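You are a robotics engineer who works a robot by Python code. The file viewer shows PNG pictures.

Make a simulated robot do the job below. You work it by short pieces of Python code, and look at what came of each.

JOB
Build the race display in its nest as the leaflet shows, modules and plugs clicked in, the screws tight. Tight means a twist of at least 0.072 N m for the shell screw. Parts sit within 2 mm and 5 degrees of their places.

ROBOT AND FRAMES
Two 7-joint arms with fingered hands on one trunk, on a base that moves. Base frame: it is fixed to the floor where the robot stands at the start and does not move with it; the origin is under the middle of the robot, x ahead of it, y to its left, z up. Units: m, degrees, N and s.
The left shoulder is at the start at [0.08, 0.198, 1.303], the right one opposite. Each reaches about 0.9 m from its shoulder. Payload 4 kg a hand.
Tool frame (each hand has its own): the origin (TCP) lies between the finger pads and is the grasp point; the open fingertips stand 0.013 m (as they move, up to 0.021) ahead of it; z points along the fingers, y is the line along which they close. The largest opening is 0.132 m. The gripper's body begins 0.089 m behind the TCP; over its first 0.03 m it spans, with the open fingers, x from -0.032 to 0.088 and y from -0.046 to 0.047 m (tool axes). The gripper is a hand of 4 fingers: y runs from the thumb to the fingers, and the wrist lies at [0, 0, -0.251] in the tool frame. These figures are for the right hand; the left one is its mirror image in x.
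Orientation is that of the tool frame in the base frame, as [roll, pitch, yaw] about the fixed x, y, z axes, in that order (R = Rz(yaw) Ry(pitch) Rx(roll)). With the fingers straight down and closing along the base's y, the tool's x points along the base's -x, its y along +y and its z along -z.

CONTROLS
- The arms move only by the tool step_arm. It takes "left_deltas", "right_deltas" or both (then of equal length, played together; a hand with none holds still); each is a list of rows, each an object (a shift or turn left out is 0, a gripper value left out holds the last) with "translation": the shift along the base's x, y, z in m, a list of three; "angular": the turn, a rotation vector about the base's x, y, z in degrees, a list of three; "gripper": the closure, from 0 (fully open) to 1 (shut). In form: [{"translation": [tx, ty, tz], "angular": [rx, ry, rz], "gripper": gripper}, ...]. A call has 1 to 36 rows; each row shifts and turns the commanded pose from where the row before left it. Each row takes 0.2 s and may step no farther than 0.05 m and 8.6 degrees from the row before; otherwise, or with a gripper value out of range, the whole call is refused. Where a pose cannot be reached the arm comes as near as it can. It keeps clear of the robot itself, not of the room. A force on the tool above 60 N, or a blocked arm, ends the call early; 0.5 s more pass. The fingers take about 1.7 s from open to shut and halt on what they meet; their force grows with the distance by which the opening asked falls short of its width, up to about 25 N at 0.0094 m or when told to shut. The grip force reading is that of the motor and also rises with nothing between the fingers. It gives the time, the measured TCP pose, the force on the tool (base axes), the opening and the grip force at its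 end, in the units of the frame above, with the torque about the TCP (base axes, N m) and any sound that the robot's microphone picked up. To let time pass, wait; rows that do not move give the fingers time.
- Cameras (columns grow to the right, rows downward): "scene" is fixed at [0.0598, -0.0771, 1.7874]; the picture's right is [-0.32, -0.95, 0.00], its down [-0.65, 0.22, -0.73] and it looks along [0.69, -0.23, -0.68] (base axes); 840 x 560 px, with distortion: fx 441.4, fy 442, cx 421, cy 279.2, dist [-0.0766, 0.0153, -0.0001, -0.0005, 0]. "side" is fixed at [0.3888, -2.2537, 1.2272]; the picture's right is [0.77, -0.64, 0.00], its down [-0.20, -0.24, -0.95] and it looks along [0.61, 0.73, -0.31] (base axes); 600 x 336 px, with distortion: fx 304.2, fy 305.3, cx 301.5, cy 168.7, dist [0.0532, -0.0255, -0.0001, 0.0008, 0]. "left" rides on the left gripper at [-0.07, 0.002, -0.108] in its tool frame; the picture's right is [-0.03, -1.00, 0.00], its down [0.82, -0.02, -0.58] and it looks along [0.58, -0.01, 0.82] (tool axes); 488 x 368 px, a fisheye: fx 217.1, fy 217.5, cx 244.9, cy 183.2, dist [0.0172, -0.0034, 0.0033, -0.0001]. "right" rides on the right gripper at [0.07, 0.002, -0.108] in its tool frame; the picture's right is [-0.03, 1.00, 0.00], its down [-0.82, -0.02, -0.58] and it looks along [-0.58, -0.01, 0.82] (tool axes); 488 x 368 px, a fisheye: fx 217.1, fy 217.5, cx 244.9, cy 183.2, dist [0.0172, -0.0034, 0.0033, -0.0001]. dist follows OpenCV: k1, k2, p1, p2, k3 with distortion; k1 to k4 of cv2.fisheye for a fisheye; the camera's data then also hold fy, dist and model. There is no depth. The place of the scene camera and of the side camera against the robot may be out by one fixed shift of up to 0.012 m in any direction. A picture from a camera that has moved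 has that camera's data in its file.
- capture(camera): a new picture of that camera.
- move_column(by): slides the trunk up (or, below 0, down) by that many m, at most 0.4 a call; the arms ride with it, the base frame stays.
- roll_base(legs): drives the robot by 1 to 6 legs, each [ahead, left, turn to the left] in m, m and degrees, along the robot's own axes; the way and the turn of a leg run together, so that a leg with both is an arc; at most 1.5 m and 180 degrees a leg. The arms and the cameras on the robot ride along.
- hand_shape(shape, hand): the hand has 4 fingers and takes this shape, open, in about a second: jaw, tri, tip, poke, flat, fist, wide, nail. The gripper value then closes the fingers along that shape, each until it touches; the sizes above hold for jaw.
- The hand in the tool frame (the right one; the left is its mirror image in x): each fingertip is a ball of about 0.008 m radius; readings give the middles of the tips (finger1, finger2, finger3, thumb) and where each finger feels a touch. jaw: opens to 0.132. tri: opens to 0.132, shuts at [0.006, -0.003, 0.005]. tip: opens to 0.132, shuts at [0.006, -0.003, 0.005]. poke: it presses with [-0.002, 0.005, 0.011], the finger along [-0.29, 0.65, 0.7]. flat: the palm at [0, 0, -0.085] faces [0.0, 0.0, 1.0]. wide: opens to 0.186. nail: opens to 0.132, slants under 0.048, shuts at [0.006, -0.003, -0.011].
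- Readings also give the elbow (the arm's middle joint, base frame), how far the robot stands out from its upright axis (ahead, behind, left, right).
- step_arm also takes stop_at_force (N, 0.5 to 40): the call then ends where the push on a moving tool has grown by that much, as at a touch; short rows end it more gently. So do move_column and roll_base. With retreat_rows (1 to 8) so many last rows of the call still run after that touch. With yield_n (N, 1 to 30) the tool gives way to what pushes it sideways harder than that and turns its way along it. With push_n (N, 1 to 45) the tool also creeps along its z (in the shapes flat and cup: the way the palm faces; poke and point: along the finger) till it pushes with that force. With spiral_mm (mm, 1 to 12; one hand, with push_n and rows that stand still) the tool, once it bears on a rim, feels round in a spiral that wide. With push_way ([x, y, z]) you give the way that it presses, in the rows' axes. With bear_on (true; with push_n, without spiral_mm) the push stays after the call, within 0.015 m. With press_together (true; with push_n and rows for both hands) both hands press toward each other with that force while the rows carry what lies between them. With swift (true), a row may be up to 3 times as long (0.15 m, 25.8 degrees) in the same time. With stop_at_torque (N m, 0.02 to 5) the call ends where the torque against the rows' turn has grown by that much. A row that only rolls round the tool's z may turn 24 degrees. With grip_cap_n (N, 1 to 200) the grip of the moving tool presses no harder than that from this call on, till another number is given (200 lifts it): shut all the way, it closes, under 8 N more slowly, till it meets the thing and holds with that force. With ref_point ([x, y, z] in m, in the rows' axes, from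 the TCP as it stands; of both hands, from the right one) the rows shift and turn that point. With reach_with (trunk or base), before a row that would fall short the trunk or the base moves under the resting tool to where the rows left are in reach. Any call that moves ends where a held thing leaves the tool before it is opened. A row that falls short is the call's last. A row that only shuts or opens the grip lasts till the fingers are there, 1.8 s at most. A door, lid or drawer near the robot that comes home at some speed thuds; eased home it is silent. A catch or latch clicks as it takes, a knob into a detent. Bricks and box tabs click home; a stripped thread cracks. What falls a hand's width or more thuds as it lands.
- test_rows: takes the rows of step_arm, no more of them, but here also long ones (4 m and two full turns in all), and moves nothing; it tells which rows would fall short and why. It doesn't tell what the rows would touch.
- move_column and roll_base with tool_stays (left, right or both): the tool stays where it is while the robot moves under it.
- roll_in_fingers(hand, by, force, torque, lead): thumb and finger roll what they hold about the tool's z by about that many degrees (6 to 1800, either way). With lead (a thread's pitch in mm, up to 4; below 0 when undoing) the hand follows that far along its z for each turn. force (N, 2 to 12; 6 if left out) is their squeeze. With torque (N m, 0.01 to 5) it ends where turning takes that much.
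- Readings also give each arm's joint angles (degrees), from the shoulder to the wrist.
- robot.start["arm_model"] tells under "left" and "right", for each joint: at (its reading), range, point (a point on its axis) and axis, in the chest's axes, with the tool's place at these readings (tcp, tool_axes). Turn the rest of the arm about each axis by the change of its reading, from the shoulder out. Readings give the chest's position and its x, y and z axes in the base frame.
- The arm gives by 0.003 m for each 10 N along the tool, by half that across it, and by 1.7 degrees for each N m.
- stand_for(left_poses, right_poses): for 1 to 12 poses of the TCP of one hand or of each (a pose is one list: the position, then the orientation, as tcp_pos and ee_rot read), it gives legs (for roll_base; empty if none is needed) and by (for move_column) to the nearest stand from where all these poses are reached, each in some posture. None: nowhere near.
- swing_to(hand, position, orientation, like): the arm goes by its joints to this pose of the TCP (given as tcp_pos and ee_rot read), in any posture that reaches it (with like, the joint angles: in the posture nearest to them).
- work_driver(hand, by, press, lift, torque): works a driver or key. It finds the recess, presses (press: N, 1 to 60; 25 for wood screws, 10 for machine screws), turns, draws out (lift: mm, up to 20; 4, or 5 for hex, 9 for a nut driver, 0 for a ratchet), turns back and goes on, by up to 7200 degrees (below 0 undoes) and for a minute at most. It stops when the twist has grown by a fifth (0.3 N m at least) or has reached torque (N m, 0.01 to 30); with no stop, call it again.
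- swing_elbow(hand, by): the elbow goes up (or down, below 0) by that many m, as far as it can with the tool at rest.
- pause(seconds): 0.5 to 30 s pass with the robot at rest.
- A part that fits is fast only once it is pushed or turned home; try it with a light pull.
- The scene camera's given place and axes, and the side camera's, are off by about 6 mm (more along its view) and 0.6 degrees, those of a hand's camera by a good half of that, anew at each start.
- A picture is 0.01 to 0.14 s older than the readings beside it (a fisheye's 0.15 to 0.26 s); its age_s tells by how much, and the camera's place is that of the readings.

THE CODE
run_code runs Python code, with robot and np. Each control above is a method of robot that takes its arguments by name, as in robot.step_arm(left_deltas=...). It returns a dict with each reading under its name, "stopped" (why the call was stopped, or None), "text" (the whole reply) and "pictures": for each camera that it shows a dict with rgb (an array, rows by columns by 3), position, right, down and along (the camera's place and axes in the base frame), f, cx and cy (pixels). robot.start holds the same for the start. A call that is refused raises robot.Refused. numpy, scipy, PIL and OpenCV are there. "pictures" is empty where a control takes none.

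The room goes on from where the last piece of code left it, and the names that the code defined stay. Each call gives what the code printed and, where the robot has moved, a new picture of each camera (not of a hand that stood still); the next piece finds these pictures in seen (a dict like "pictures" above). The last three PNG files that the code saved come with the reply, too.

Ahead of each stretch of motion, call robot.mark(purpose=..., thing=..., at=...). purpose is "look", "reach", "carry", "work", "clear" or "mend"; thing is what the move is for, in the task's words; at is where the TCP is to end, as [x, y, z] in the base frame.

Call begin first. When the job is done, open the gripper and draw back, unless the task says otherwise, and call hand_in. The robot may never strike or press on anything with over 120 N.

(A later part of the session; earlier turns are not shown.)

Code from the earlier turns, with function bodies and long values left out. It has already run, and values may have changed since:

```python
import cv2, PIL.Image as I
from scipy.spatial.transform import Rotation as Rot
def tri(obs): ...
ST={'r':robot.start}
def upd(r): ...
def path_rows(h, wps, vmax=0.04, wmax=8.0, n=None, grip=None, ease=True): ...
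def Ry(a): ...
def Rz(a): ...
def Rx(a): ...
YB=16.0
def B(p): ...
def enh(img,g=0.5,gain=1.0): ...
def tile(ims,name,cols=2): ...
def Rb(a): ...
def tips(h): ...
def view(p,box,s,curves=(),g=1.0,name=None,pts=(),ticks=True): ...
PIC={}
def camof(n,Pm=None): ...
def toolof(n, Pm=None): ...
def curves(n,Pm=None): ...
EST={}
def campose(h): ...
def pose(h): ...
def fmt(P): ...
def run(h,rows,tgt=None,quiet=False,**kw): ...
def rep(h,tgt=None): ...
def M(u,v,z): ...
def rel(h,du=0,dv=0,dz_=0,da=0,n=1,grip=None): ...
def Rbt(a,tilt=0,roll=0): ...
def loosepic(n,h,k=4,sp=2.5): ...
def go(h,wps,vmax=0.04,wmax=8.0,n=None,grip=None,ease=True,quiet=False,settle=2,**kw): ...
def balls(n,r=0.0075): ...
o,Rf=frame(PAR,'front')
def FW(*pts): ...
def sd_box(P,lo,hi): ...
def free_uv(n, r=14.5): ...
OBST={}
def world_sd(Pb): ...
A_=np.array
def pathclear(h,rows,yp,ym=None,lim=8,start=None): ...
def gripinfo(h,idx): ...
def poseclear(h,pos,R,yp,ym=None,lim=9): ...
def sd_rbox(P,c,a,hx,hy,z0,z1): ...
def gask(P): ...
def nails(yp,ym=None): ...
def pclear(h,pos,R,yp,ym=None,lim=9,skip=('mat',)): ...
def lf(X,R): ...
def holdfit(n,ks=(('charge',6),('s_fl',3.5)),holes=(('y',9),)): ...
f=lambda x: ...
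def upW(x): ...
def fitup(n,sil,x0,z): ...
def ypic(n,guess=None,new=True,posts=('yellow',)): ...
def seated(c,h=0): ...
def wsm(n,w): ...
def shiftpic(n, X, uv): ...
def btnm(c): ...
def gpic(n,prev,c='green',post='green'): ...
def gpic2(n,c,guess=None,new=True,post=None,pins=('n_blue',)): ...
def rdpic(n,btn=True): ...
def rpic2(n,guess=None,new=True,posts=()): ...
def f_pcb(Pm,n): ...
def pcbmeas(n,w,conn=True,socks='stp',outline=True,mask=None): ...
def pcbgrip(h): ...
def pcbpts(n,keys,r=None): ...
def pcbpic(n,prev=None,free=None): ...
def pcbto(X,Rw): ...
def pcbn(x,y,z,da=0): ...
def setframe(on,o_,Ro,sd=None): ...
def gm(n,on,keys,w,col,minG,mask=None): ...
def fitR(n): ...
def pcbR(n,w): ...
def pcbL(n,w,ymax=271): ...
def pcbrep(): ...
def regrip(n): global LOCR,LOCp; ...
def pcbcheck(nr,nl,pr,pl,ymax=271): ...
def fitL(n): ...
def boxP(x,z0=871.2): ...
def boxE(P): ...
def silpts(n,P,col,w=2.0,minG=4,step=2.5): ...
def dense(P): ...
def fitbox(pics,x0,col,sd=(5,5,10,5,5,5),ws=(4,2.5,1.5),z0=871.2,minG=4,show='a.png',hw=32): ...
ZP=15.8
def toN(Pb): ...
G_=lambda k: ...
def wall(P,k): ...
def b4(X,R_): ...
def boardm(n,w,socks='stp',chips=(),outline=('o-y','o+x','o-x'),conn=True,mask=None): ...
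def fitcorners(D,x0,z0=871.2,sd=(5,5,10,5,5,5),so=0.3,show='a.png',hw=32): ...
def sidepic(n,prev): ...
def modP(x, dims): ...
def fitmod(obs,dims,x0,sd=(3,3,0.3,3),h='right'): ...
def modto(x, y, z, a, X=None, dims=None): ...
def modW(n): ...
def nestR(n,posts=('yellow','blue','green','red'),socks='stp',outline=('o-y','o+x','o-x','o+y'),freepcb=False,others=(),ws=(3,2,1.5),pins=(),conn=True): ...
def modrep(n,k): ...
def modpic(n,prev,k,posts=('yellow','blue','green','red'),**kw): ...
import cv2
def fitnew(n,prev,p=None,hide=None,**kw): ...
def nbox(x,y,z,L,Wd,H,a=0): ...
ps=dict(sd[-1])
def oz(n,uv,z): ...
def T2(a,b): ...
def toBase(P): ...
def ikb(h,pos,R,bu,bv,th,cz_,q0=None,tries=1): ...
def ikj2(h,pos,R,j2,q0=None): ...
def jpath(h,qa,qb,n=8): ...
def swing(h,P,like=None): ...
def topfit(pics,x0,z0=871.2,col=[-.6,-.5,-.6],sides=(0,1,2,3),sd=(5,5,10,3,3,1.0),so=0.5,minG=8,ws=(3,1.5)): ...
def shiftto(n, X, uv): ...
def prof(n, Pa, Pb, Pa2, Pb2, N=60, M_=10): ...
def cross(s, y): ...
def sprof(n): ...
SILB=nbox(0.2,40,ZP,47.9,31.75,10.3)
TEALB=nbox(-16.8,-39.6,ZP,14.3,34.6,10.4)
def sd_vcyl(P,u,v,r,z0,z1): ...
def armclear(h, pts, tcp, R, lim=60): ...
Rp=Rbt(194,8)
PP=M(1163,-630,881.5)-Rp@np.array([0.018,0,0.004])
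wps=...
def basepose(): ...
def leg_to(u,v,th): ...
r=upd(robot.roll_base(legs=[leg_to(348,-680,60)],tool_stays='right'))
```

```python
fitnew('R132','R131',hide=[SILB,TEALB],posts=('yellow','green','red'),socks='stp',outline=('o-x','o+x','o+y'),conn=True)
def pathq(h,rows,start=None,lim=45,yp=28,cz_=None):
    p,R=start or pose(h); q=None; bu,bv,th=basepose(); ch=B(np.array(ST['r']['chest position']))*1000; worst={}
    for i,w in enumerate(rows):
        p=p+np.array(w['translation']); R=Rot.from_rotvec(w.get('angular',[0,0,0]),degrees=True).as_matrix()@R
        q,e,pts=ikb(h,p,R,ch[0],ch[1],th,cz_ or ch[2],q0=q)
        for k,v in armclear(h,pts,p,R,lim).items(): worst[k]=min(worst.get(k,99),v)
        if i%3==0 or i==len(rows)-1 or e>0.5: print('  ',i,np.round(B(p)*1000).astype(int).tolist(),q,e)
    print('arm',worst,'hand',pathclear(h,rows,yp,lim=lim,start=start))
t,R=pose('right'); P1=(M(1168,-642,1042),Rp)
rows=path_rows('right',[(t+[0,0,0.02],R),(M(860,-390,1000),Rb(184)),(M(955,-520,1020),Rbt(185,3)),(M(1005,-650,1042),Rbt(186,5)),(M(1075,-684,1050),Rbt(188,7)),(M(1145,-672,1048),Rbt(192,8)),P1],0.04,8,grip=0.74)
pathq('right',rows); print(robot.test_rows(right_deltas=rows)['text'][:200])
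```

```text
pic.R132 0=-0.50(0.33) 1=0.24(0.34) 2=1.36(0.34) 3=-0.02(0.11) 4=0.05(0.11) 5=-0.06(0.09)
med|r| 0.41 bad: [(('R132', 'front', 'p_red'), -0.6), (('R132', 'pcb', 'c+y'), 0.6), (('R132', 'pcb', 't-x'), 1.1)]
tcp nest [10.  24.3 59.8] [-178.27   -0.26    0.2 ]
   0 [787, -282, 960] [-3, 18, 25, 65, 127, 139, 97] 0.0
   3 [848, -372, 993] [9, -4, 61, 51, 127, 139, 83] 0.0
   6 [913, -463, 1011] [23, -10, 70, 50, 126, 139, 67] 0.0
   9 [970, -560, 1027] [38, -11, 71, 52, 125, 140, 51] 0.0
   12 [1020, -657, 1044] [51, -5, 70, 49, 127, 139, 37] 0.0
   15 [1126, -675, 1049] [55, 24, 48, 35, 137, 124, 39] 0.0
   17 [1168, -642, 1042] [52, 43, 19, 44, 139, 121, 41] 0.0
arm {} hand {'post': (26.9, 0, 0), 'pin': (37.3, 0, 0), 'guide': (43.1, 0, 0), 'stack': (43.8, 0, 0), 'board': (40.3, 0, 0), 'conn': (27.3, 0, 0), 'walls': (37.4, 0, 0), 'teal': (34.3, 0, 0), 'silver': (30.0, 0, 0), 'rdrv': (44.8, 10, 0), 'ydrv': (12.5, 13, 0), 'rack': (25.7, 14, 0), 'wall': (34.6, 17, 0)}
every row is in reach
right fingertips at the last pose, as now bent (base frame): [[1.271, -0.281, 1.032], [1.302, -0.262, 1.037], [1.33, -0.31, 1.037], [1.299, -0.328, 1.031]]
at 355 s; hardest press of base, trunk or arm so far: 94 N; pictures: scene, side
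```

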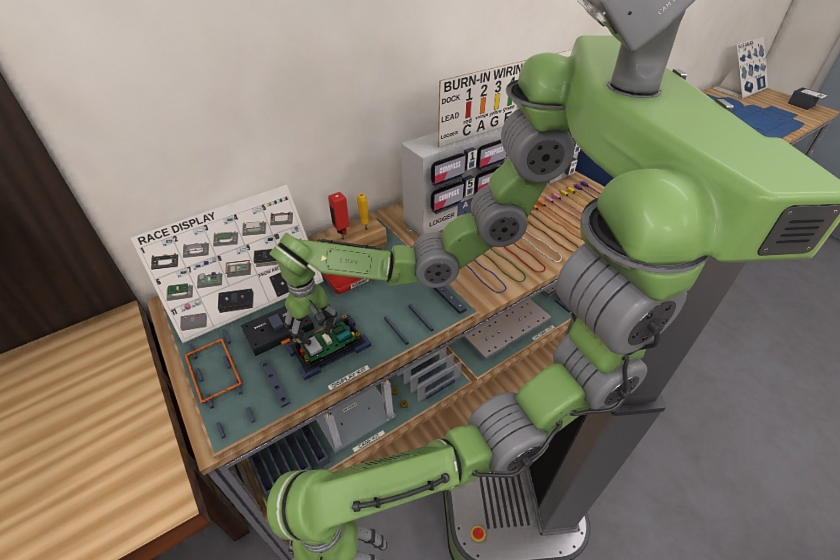

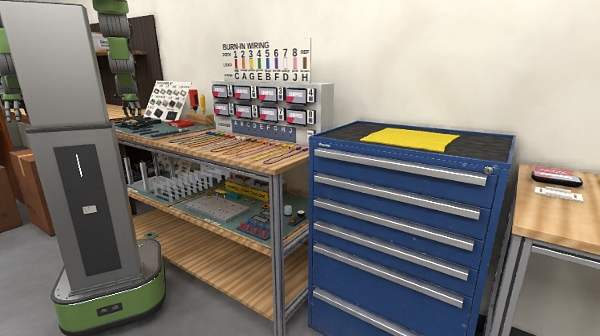

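```python
rows=path_rows('right',[(t+[0,0,0.02],R),(M(860,-390,1000),Rb(184)),(M(950,-520,1040),Rbt(185,3)),(M(1005,-635,1082),Rbt(186,5)),(M(1090,-668,1090),Rbt(188,7)),(M(1150,-660,1075),Rbt(192,8)),P1],0.04,8,grip=0.74)
pathq('right',rows); tr=robot.test_rows(right_deltas=rows)['text']; print(tr[:100])
assert tr.startswith('every row')
robot.mark(purpose='reach',thing='purple module',at=P1[0].round(4).tolist())
r=run('right',rows+rel('right',n=2),P1)
loosepic('R133','right',6,0.8); free_uv('R133')
I.fromarray(cv2.resize(enh(PIC['R133']['rgb'],0.8),None,fx=3,fy=3,interpolation=cv2.INTER_CUBIC)).save('a.png')
```

```text
0 [787, -282, 960] [-3, 18, 25, 65, 127, 139, 97] 0.0
   3 [848, -372, 994] [9, -4, 61, 51, 127, 139, 82] 0.0
   6 [911, -463, 1023] [23, -11, 72, 50, 124, 142, 65] 0.0
   9 [968, -557, 1054] [37, -11, 76, 50, 120, 146, 47] 0.0
   12 [1027, -644, 1084] [50, -2, 75, 43, 122, 145, 34] 0.0
   15 [1135, -662, 1079] [54, 28, 51, 30, 136, 126, 39] 0.0
   17 [1168, -642, 1042] [52, 43, 19, 44, 139, 121, 41] 0.0
arm {} hand {'post': (26.9, 0, 0), 'pin': (37.3, 0, 0), 'guide': (43.2, 0, 0), 'stack': (43.8, 0, 0), 'board': (40.4, 0, 0), 'conn': (27.3, 0, 0), 'walls': (37.5, 0, 0), 'teal': (34.4, 0, 0), 'silver': (30.1, 0, 0), 'rdrv': (45.0, 10, 0), 'ydrv': (15.5, 13, 0), 'rack': (40.5, 14, 0), 'wall': (34.6, 17, 0)}
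every row is in reach
right fingertips at the last pose, as now bent (base frame): [[1.271, -0.281, 
t=360.1 right cam [1165.9 -644.5 1041.8] [-166.12    7.84   -0.01] | read [1167.  -642.6 1041.8] [-166.1    8.    -0. ] | aim [1168. -642. 1042.] [-166.    8.   -0.]
   F [ 0.2  0.4 -0.1] T [0.05, -0.03, 0.03] open 0.0349 grip 0.0 q [52.3, 39.9, 26.5, 38.7, 140.3, 119.8, 41.8]
   > left_mean force: [0.11, 0.28, -0.16]
   > right_mean force: [0.32, 0.31, 0.06]
   > hardest press of base, trunk or arm so far: 94 N
at 360 s; hardest press of base, trunk or arm so far: 94 N; pictures: scene, right, side, a.png
```

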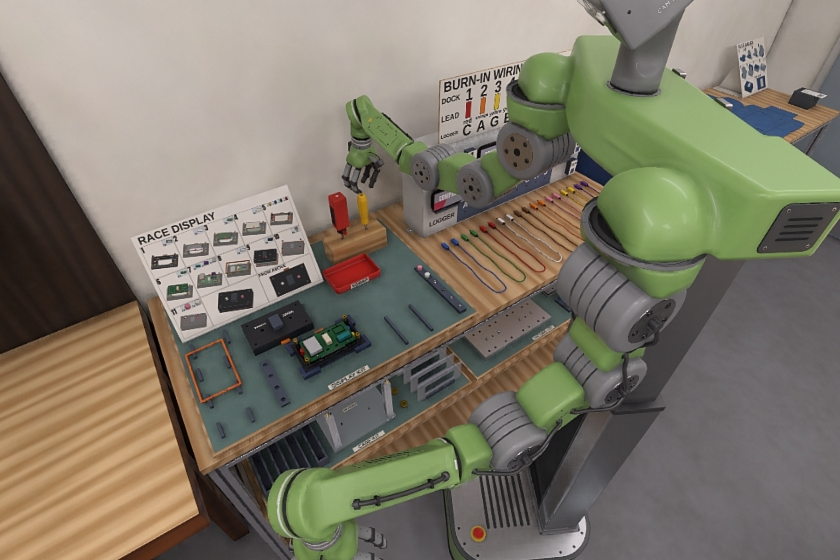

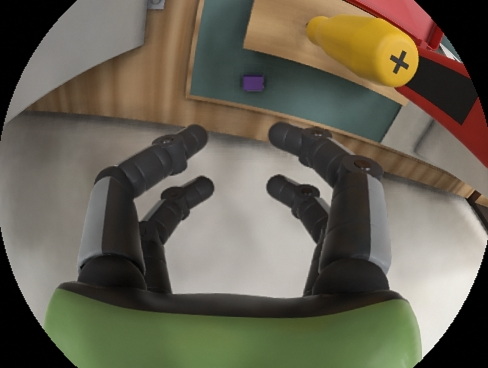

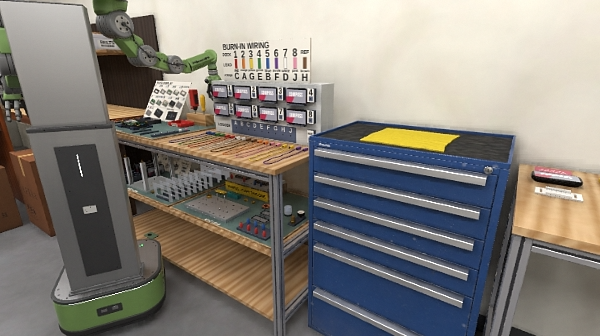

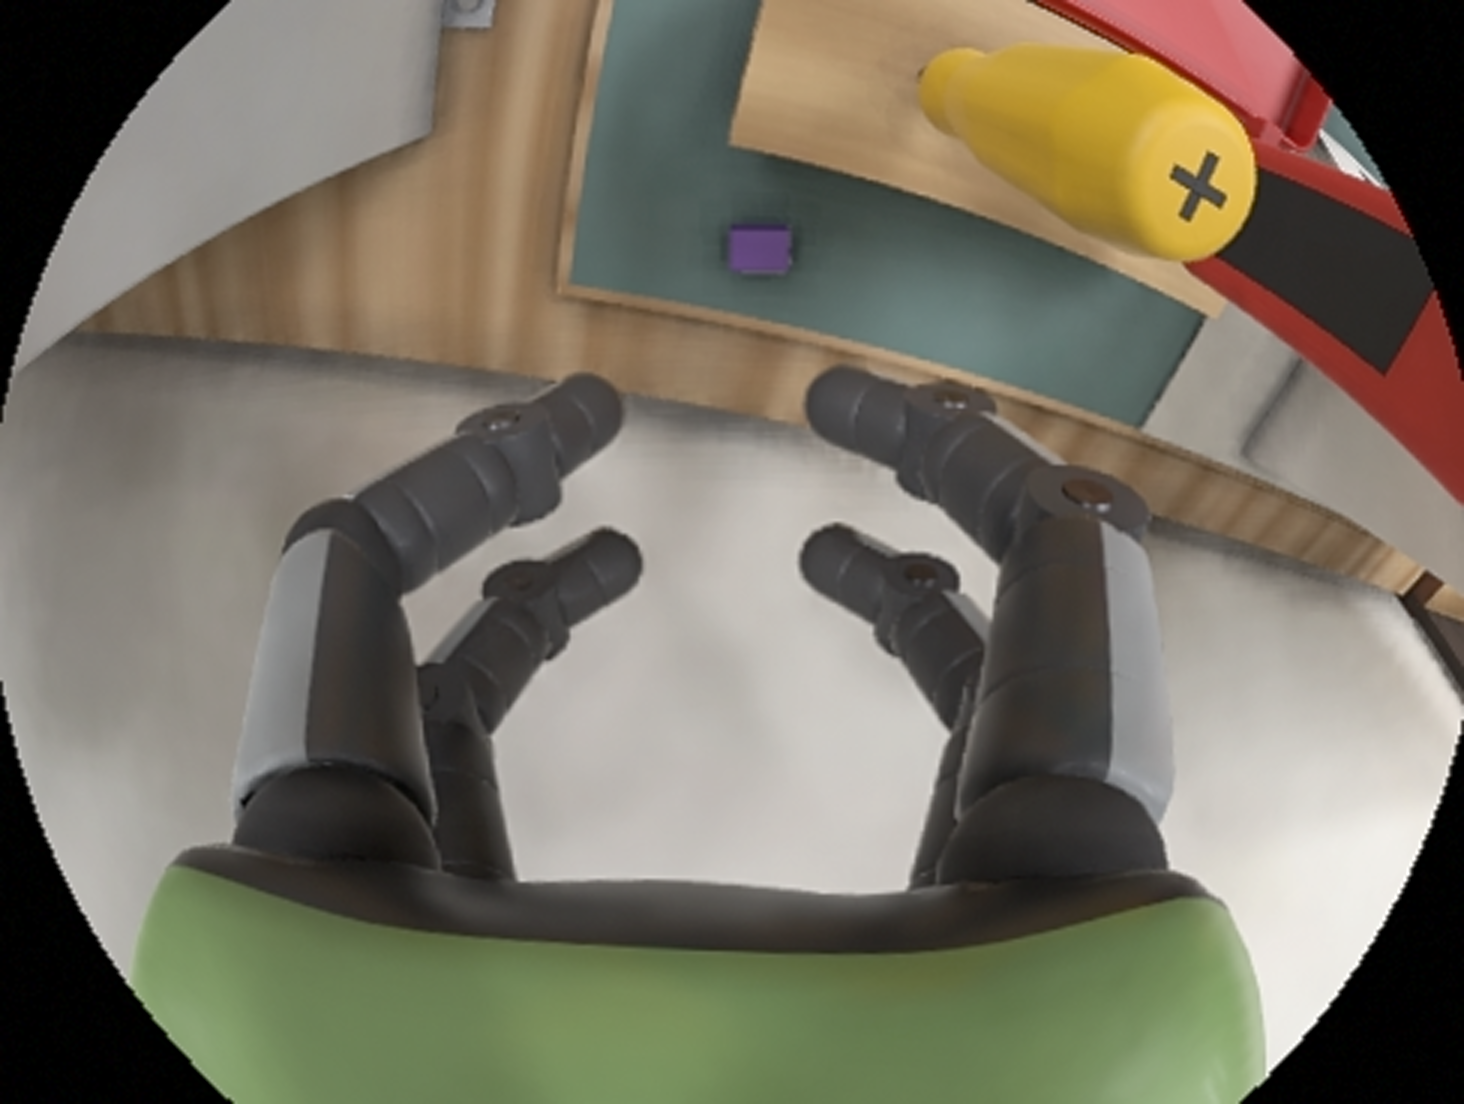

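```python
n='R133'
PU=topfit([n],[1163,-630,14,18.5,24,10.3],col=[-0.6,0.5,-0.8],sd=(8,8,15,4,4,0.01),so=0.01,ws=(5,3,1.5),minG=4)
print('wall foot',oz(n,(225,133.5),869),oz(n,(100,115.5),869),'block corner',oz(n,(243,48.5),939.5),'rack corner',oz(n,(144,44.5),869))
sc=robot.capture(camera='scene')['pictures']['scene']
X,e=tri([(camof(n),(399.3,62)),(sc,(361.5,195)),(ps,(201.7,94.2))]); print('ydrv top',B(X)*1000,e)
X,e=tri([(camof(n),(399.3,62)),(ps,(201.7,94.2))]); print('ydrv top',B(X)*1000,e, oz(n,(399.3,62),1063))
a=view(camof(n),(230,65,280,105),16,[boxE(boxP(PU))],g=0.7)
b=view(sc,(320,85,470,235),6,[],g=0.8)
tile([a,b],'a.png')
```

```text
box [1161.86 -631.17   12.01   18.52   24.3    10.3 ] offs [[-0.0, -0.0]] n [('R133', 0, 12), ('R133', 1, 12), ('R133', 2, 12), ('R133', 3, 12)] rms 0.23
wall foot [1246.8 -651.9  869. ] [1244.3 -852.5  869. ] block corner [1113.9 -653.4  939.5] rack corner [1133.7 -775.   869. ]
ydrv top [1078.1106 -592.3099 1060.9294] [[5.4, -2.5], [-0.1, 1.1], [0.7, -0.3]]
ydrv top [1078.2005 -589.1958 1057.6878] [[5.8, -1.3], [0.4, 0.2]] [1080.5 -596.  1063. ]
at 360 s; hardest press of base, trunk or arm so far: 94 N; pictures: a.png
```

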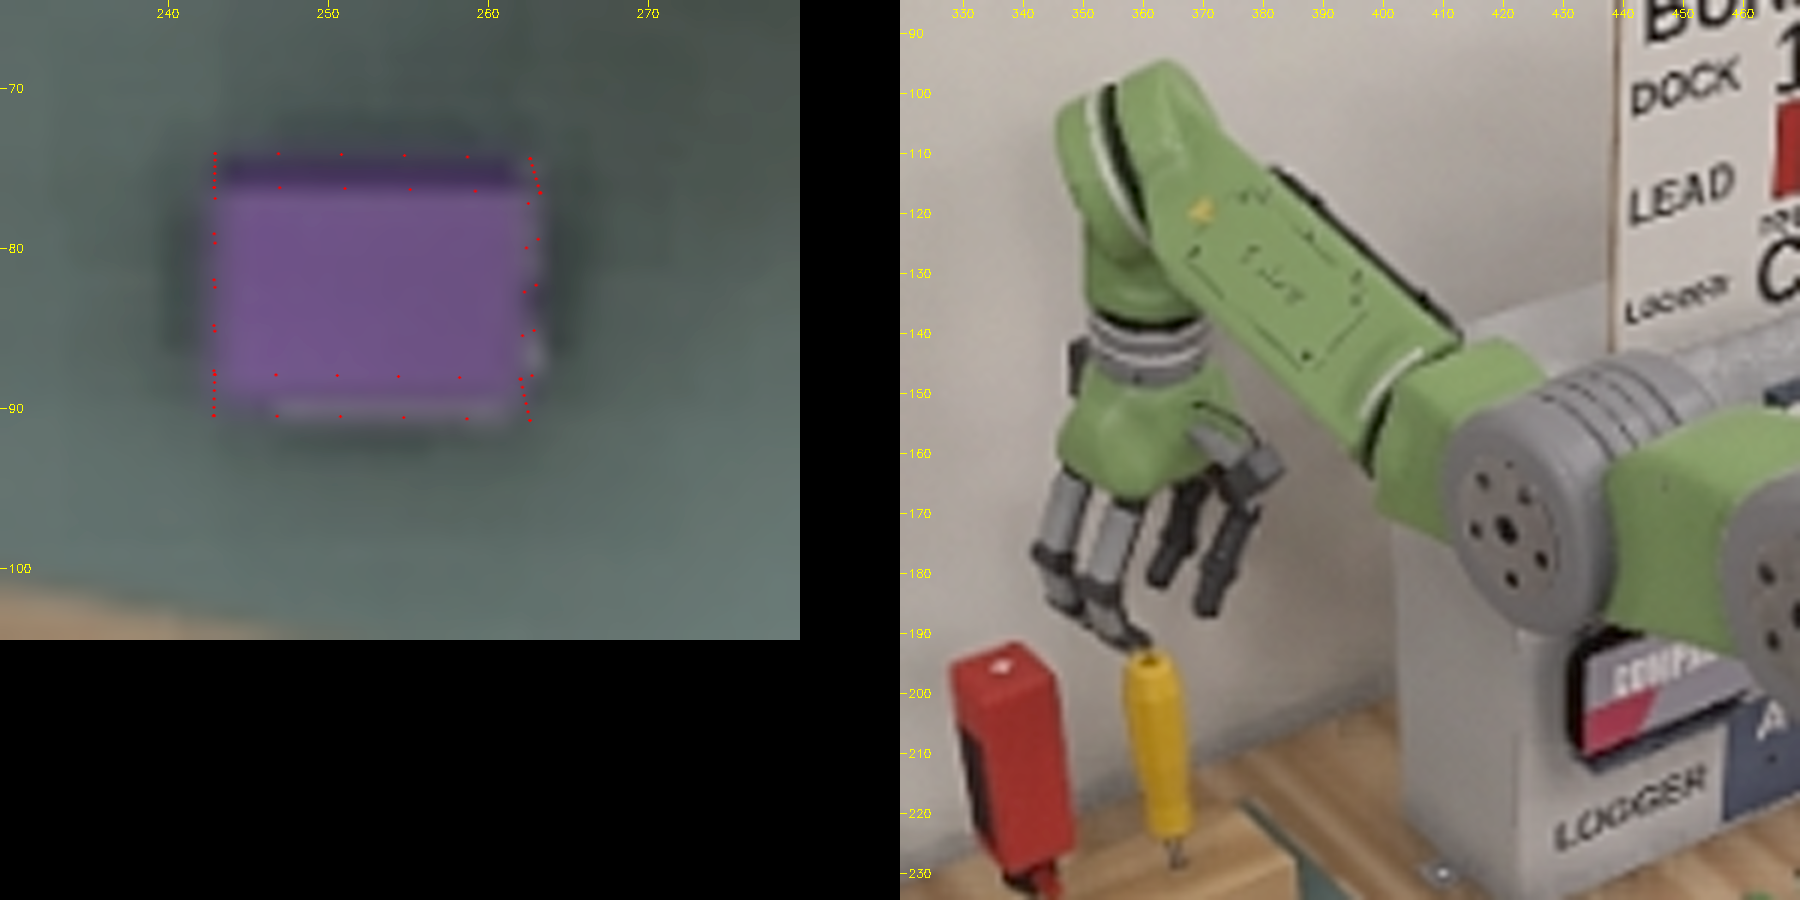

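```python
OBST['ydrv']=lambda P:np.minimum(sd_vcyl(P,1079,-596,15,955,1064),sd_vcyl(P,1076,-596,4,930,960)); OBST['wall']=lambda P:1243-P[:,0]
GN=np.array([0.018,0.0008,0.004])
def rn(X,R_): return (np.array(X)-R_@GN,R_)
Rp=Rbt(194,8); PG=rn(M(1162,-631,881.5),Rp); print(fmt(PG),poseclear('right',*PG,24,lim=40))
P1=(PG[0]+M(0,-2,78),Rp)
rows=path_rows('right',[P1],0.02,6,grip=0.76); pathq('right',rows,yp=24)
tr=robot.test_rows(right_deltas=rows)['text']; print(tr[:100]); assert tr.startswith('every row')
robot.mark(purpose='reach',thing='purple module',at=PG[0].round(4).tolist())
r=run('right',rows,P1)
if not r['stopped']:
    r=upd(robot.move_column(by=-0.06,stop_at_force=3)); EST['right']=campose('right'); rep('right'); print(r['chest position'])
loosepic('R134','right',6,0.8); free_uv('R134')
I.fromarray(cv2.resize(enh(PIC['R134']['rgb'],0.8),None,fx=3,fy=3,interpolation=cv2.INTER_CUBIC)).save('a.png')
```

```text
[1178.9 -627.6  888. ] [-166.    8.   -0.] {'block': 16.1, 'ydrv': 16.8, 'wall': 30.0}
   0 [1168, -643, 1032] [52, 45, 14, 47, 139, 121, 41] 0.0
   3 [1177, -631, 975] [51, 53, -2, 44, 147, 106, 50] 0.0
   4 [1179, -630, 966] [51, 53, -2, 41, 149, 103, 52] 0.0
arm {'wall': 43} hand {'ydrv': (18.8, 4, 1), 'wall': (30.0, 4, 0), 'block': (36.5, 4, 0)}
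every row is in reach
right fingertips at the last pose, as now bent (base frame): [[1.281, -0.264, 
t=361.5 right cam [1178.9 -626.8  963.8] [-165.73    8.06   -0.02] | read [1180.1 -626.7  963.6] [-165.8    8.1   -0. ] | aim [1178.9 -629.6  966. ] [-166.    8.   -0.]
   F [-0.2 -0.1  0.3] T [0.0, 0.0, -0.03] open 0.0317 grip 0.1 q [50.9, 48.8, 10.2, 32.3, 150.3, 99.9, 52.5]
   > hardest press of base, trunk or arm so far: 94 N
t=365.8 right cam [1179.6 -627.6  904.7] [-165.67    8.15    0.04] | read [1178.9 -626.9  901.4] [-165.8    8.2   -0. ]
   F [0.5 0.4 1.1] T [-0.02, -0.03, 0.01] open 0.0317 grip 0.1 q [50.9, 48.9, 9.6, 32.4, 150.5, 99.3, 52.7]
   > hardest press of base, trunk or arm so far: 94 N
[0.5202, -0.5573, 1.3528]
at 366 s; hardest press of base, trunk or arm so far: 94 N; pictures: scene, right, left, side, a.png
```

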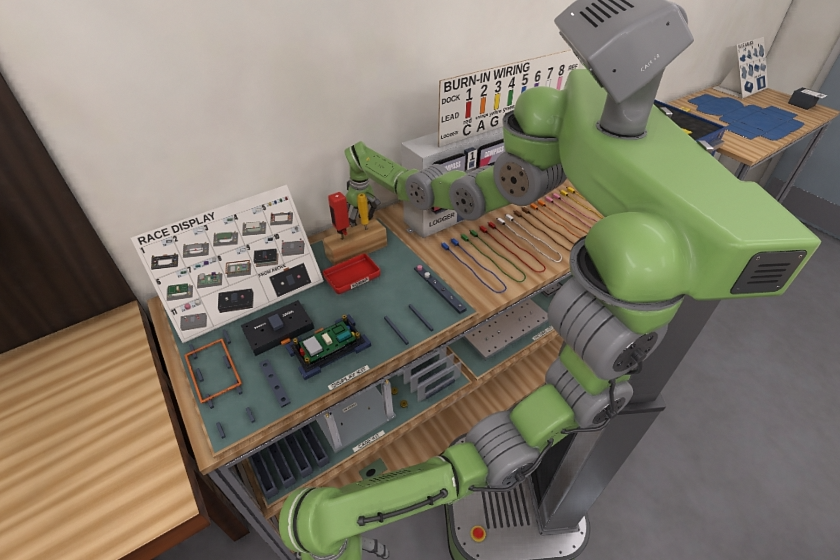

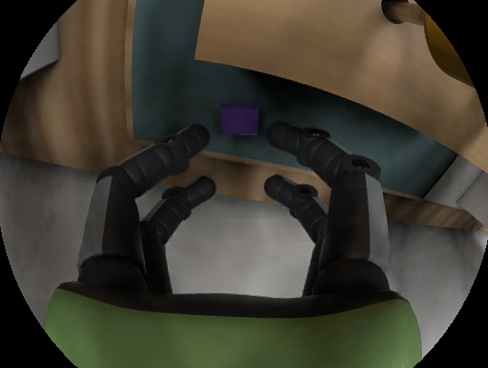

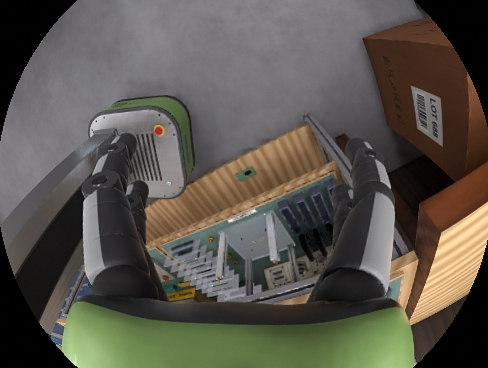

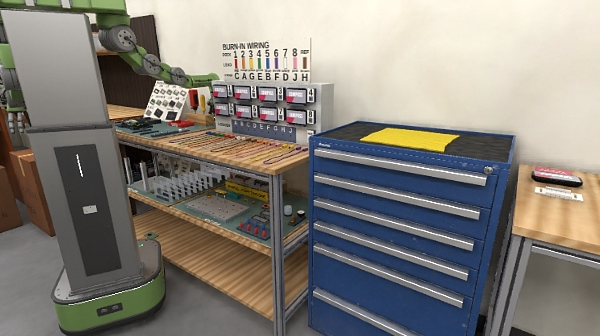

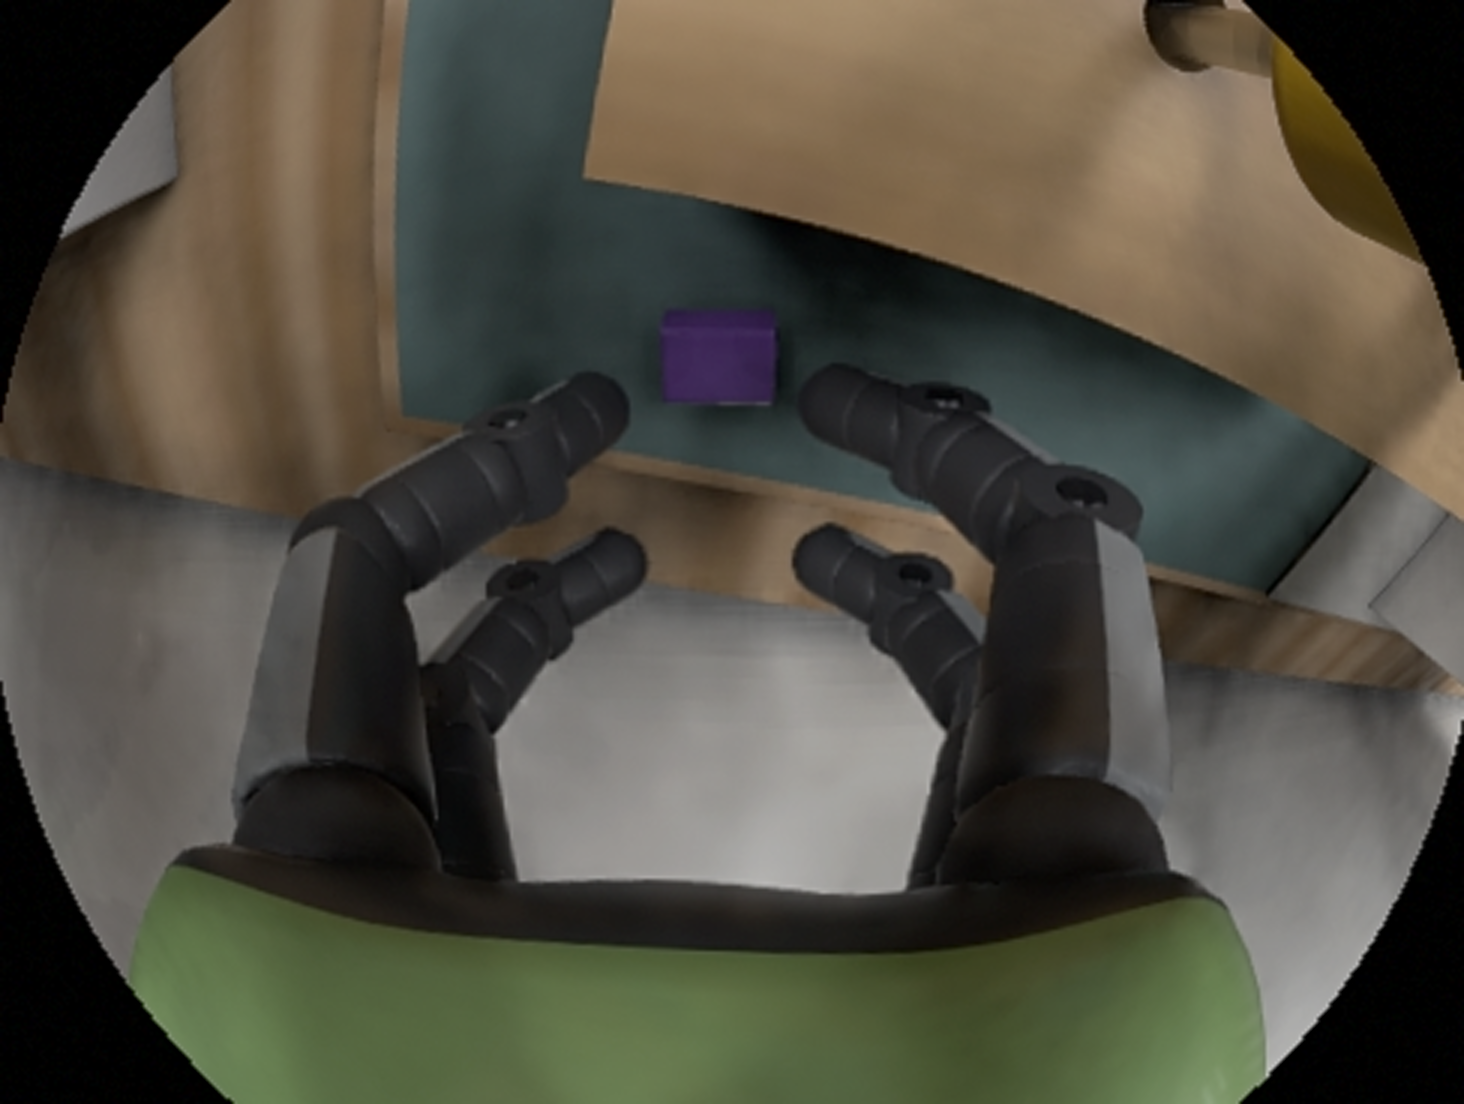

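```python
n='R134'
PU=topfit([n],PU,col=[-0.8,0.4,-1],sd=(8,8,15,4,4,0.01),so=0.01,ws=(4,2,1.5),minG=2,sides=(0,1,3))
view(camof(n),(205,90,280,150),16,[boxE(boxP(PU)),balls(n)],g=0.45,name='a.png')
for off in (0,2,3,4,5):
    R_=Rf@Rz(180)@Ry(8)@Rx(180); P=rn(FW((15.8+off,-39.3,ZP+11))[0],R_)
    print(off,pclear('right',*P,8,18,lim=5),pclear('right',*P,20.7,20.7,lim=5))
```

```text
box [1162.16 -631.15   12.27   18.59   23.43   10.3 ] offs [[0.0, 0.0]] n [('R134', 0, 10), ('R134', 1, 12), ('R134', 3, 12)] rms 0.16
0 {'stack': 3.3, 'board': 0.0, 'conn': 0.5, 'walls': -0.4} {'post': 2.8, 'stack': 3.3, 'board': 0.0, 'conn': -0.9, 'walls': 1.0}
2 {'stack': 3.3, 'board': 0.0, 'conn': 0.7, 'walls': -0.4} {'post': 4.5, 'stack': 3.3, 'board': 0.0, 'conn': -0.7, 'walls': 1.0}
3 {'stack': 3.3, 'board': 0.0, 'conn': 0.9, 'walls': -0.4} {'stack': 3.3, 'board': 0.0, 'conn': -0.4, 'walls': 1.0}
4 {'post': 4.6, 'stack': 3.3, 'board': 0.0, 'conn': 1.2, 'walls': -0.4} {'post': 4.1, 'stack': 3.3, 'board': 0.0, 'conn': 0.0, 'walls': 1.0}
5 {'post': 3.6, 'stack': 3.3, 'board': 0.0, 'conn': 1.7, 'walls': -0.4} {'post': 3.2, 'stack': 3.3, 'board': 0.0, 'conn': 0.5, 'walls': 1.0}
at 366 s; hardest press of base, trunk or arm so far: 94 N; pictures: a.png
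```

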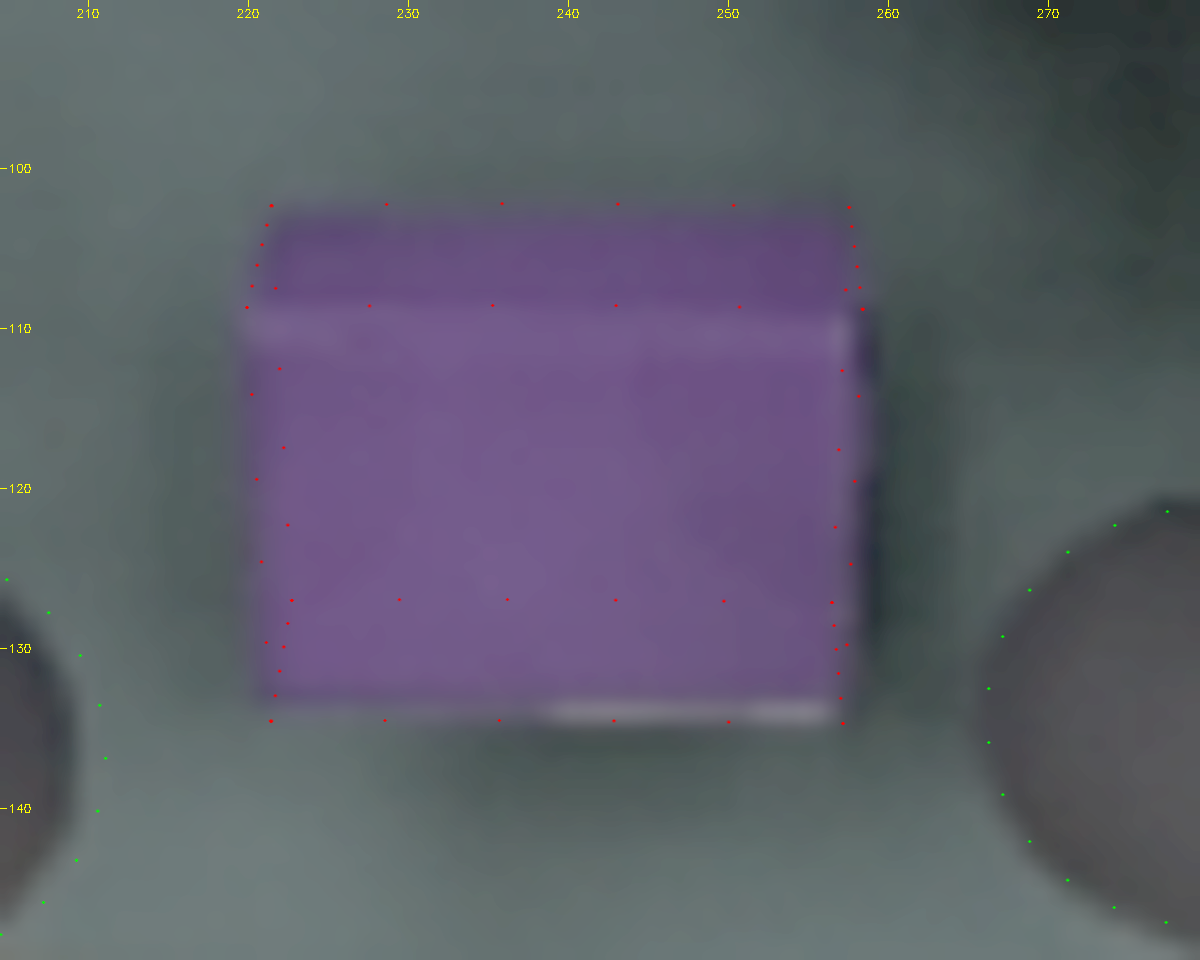

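```python
Rp=Rbt(192.6,8); a_=np.radians(12.3)
PG=rn(M(1162.2+1.5*np.cos(a_),-631.1+1.5*np.sin(a_),881.7),Rp); print(fmt(PG),poseclear('right',*PG,24,lim=40))
robot.mark(purpose='reach',thing='purple module',at=PG[0].round(4).tolist())
r=go('right',[PG],0.006,3,stop_at_force=2)
n='R135'; loosepic(n,'right',6,0.8); free_uv(n)
PU2=topfit([n],PU,col=[-0.8,0.4,-1],sd=(8,8,15,0.3,0.3,0.01),so=0.01,ws=(4,2,1.5),minG=2,sides=(0,1,3))
t,R=toolof(n); print('in tool',np.round((boxP(PU2)[1::2].mean(0)-t)@R*1000,1))
view(camof(n),(190,100,295,165),14,[boxE(boxP(PU2)),balls(n)],g=0.45,name='a.png')
```

```text
[1180.7 -627.8  888.2] [-167.4    8.    -0. ] {'block': 18.7, 'ydrv': 15.4, 'wall': 29.2}
t=367.2 right cam [1181.7 -628.6  887.4] [-167.56    8.02   -0.17] | read [1181.4 -628.1  886.6] [-167.5    8.    -0.2] | aim [1180.7 -627.8  888.2] [-167.4    8.    -0. ]
   F [-0.6  0.9  0.3] T [0.02, -0.02, -0.01] open 0.0317 grip 0.0 q [50.9, 52.3, 5.2, 29.4, 152.6, 94.2, 56.7]
   > left_mean force: [0.22, -0.27, 0.11]
   > right_mean force: [-0.08, -0.01, 0.38]
   > hardest press of base, trunk or arm so far: 94 N
box [1162.72 -632.06   10.48   18.59   23.94   10.3 ] offs [[0.0, 0.0]] n [('R135', 0, 12), ('R135', 1, 12), ('R135', 3, 12)] rms 0.32
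in tool [19.9  0.7  3.2]
at 367 s; hardest press of base, trunk or arm so far: 94 N; pictures: scene, right, side, a.png
```

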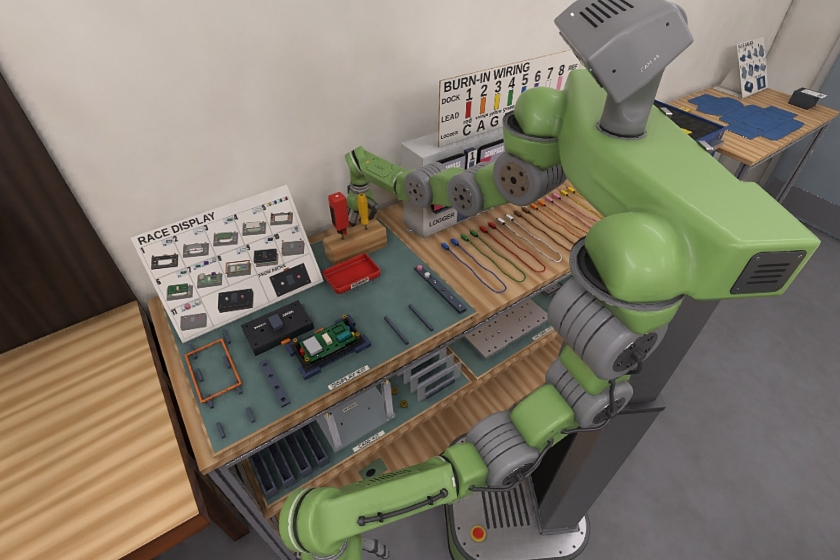

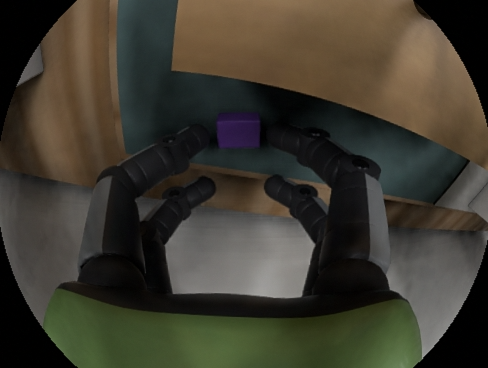

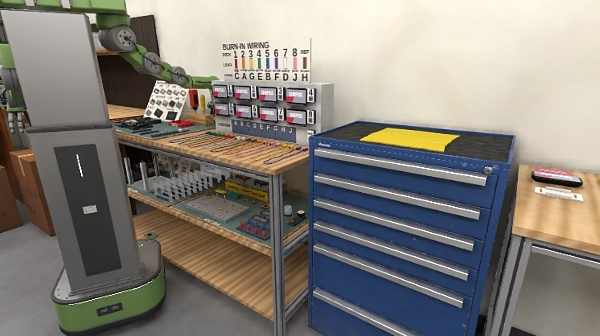

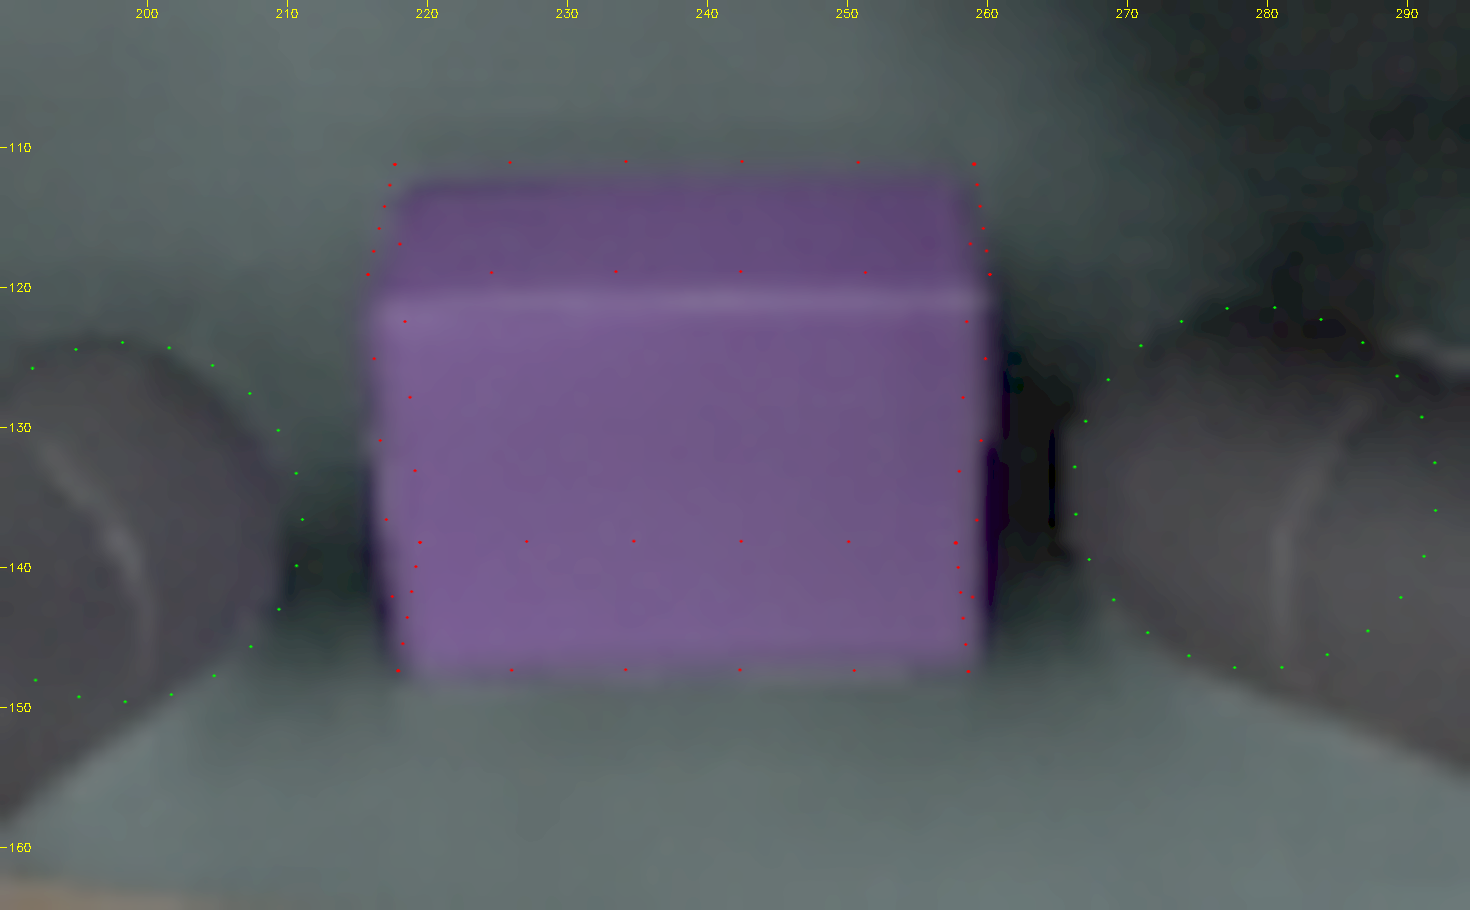

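```python
robot.mark(purpose='reach',thing='purple module',at=pose('right')[0].round(4).tolist())
r=run('right',rel('right',n=1,grip=1.0)+rel('right',n=2),None,grip_cap_n=5)
print(tips('right')*1000); gripinfo('right',range(4))
n='R136'; loosepic(n,'right',6,0.8); free_uv(n)
view(camof(n),(190,100,295,205),11,[boxE(boxP(PU2)),balls(n)],g=0.45,name='a.png')
```

```text
t=368.7 right cam [1181.6 -628.7  887.5] [-167.56    8.01   -0.16] | read [1181.3 -628.1  886.7] [-167.5    8.    -0.2]
   F [-0.4  0.4  0. ] T [-0.01, -0.02, 0.02] open 0.0121 grip 5.3 q [50.9, 52.3, 5.1, 29.4, 152.6, 94.3, 56.7]
   > left_mean force: [-0.01, -0.22, 0.02]
   > right_mean force: [-0.04, 0.16, 0.39]
   > right_touch: [[0.0177, 0.0142, 0.005], -, -, [0.0178, -0.0095, 0.0051]]
   > hardest press of base, trunk or arm so far: 94 N
[[ 17.5  19.1   5.5]
 [-18.    7.2   5.2]
 [-18.4  -7.6   4.1]
 [ 18.5 -17.1   5.5]]
  tip [17.5 19.1  5.5] touch [17.7 14.2  5. ] vec in bench [ 0.8 -4.8  0.5]
  tip [ 18.5 -17.1   5.5] touch [17.8 -9.5  5.1] vec in bench [-1.   7.6  0.5]
at 369 s; hardest press of base, trunk or arm so far: 94 N; pictures: scene, right, side, a.png
```

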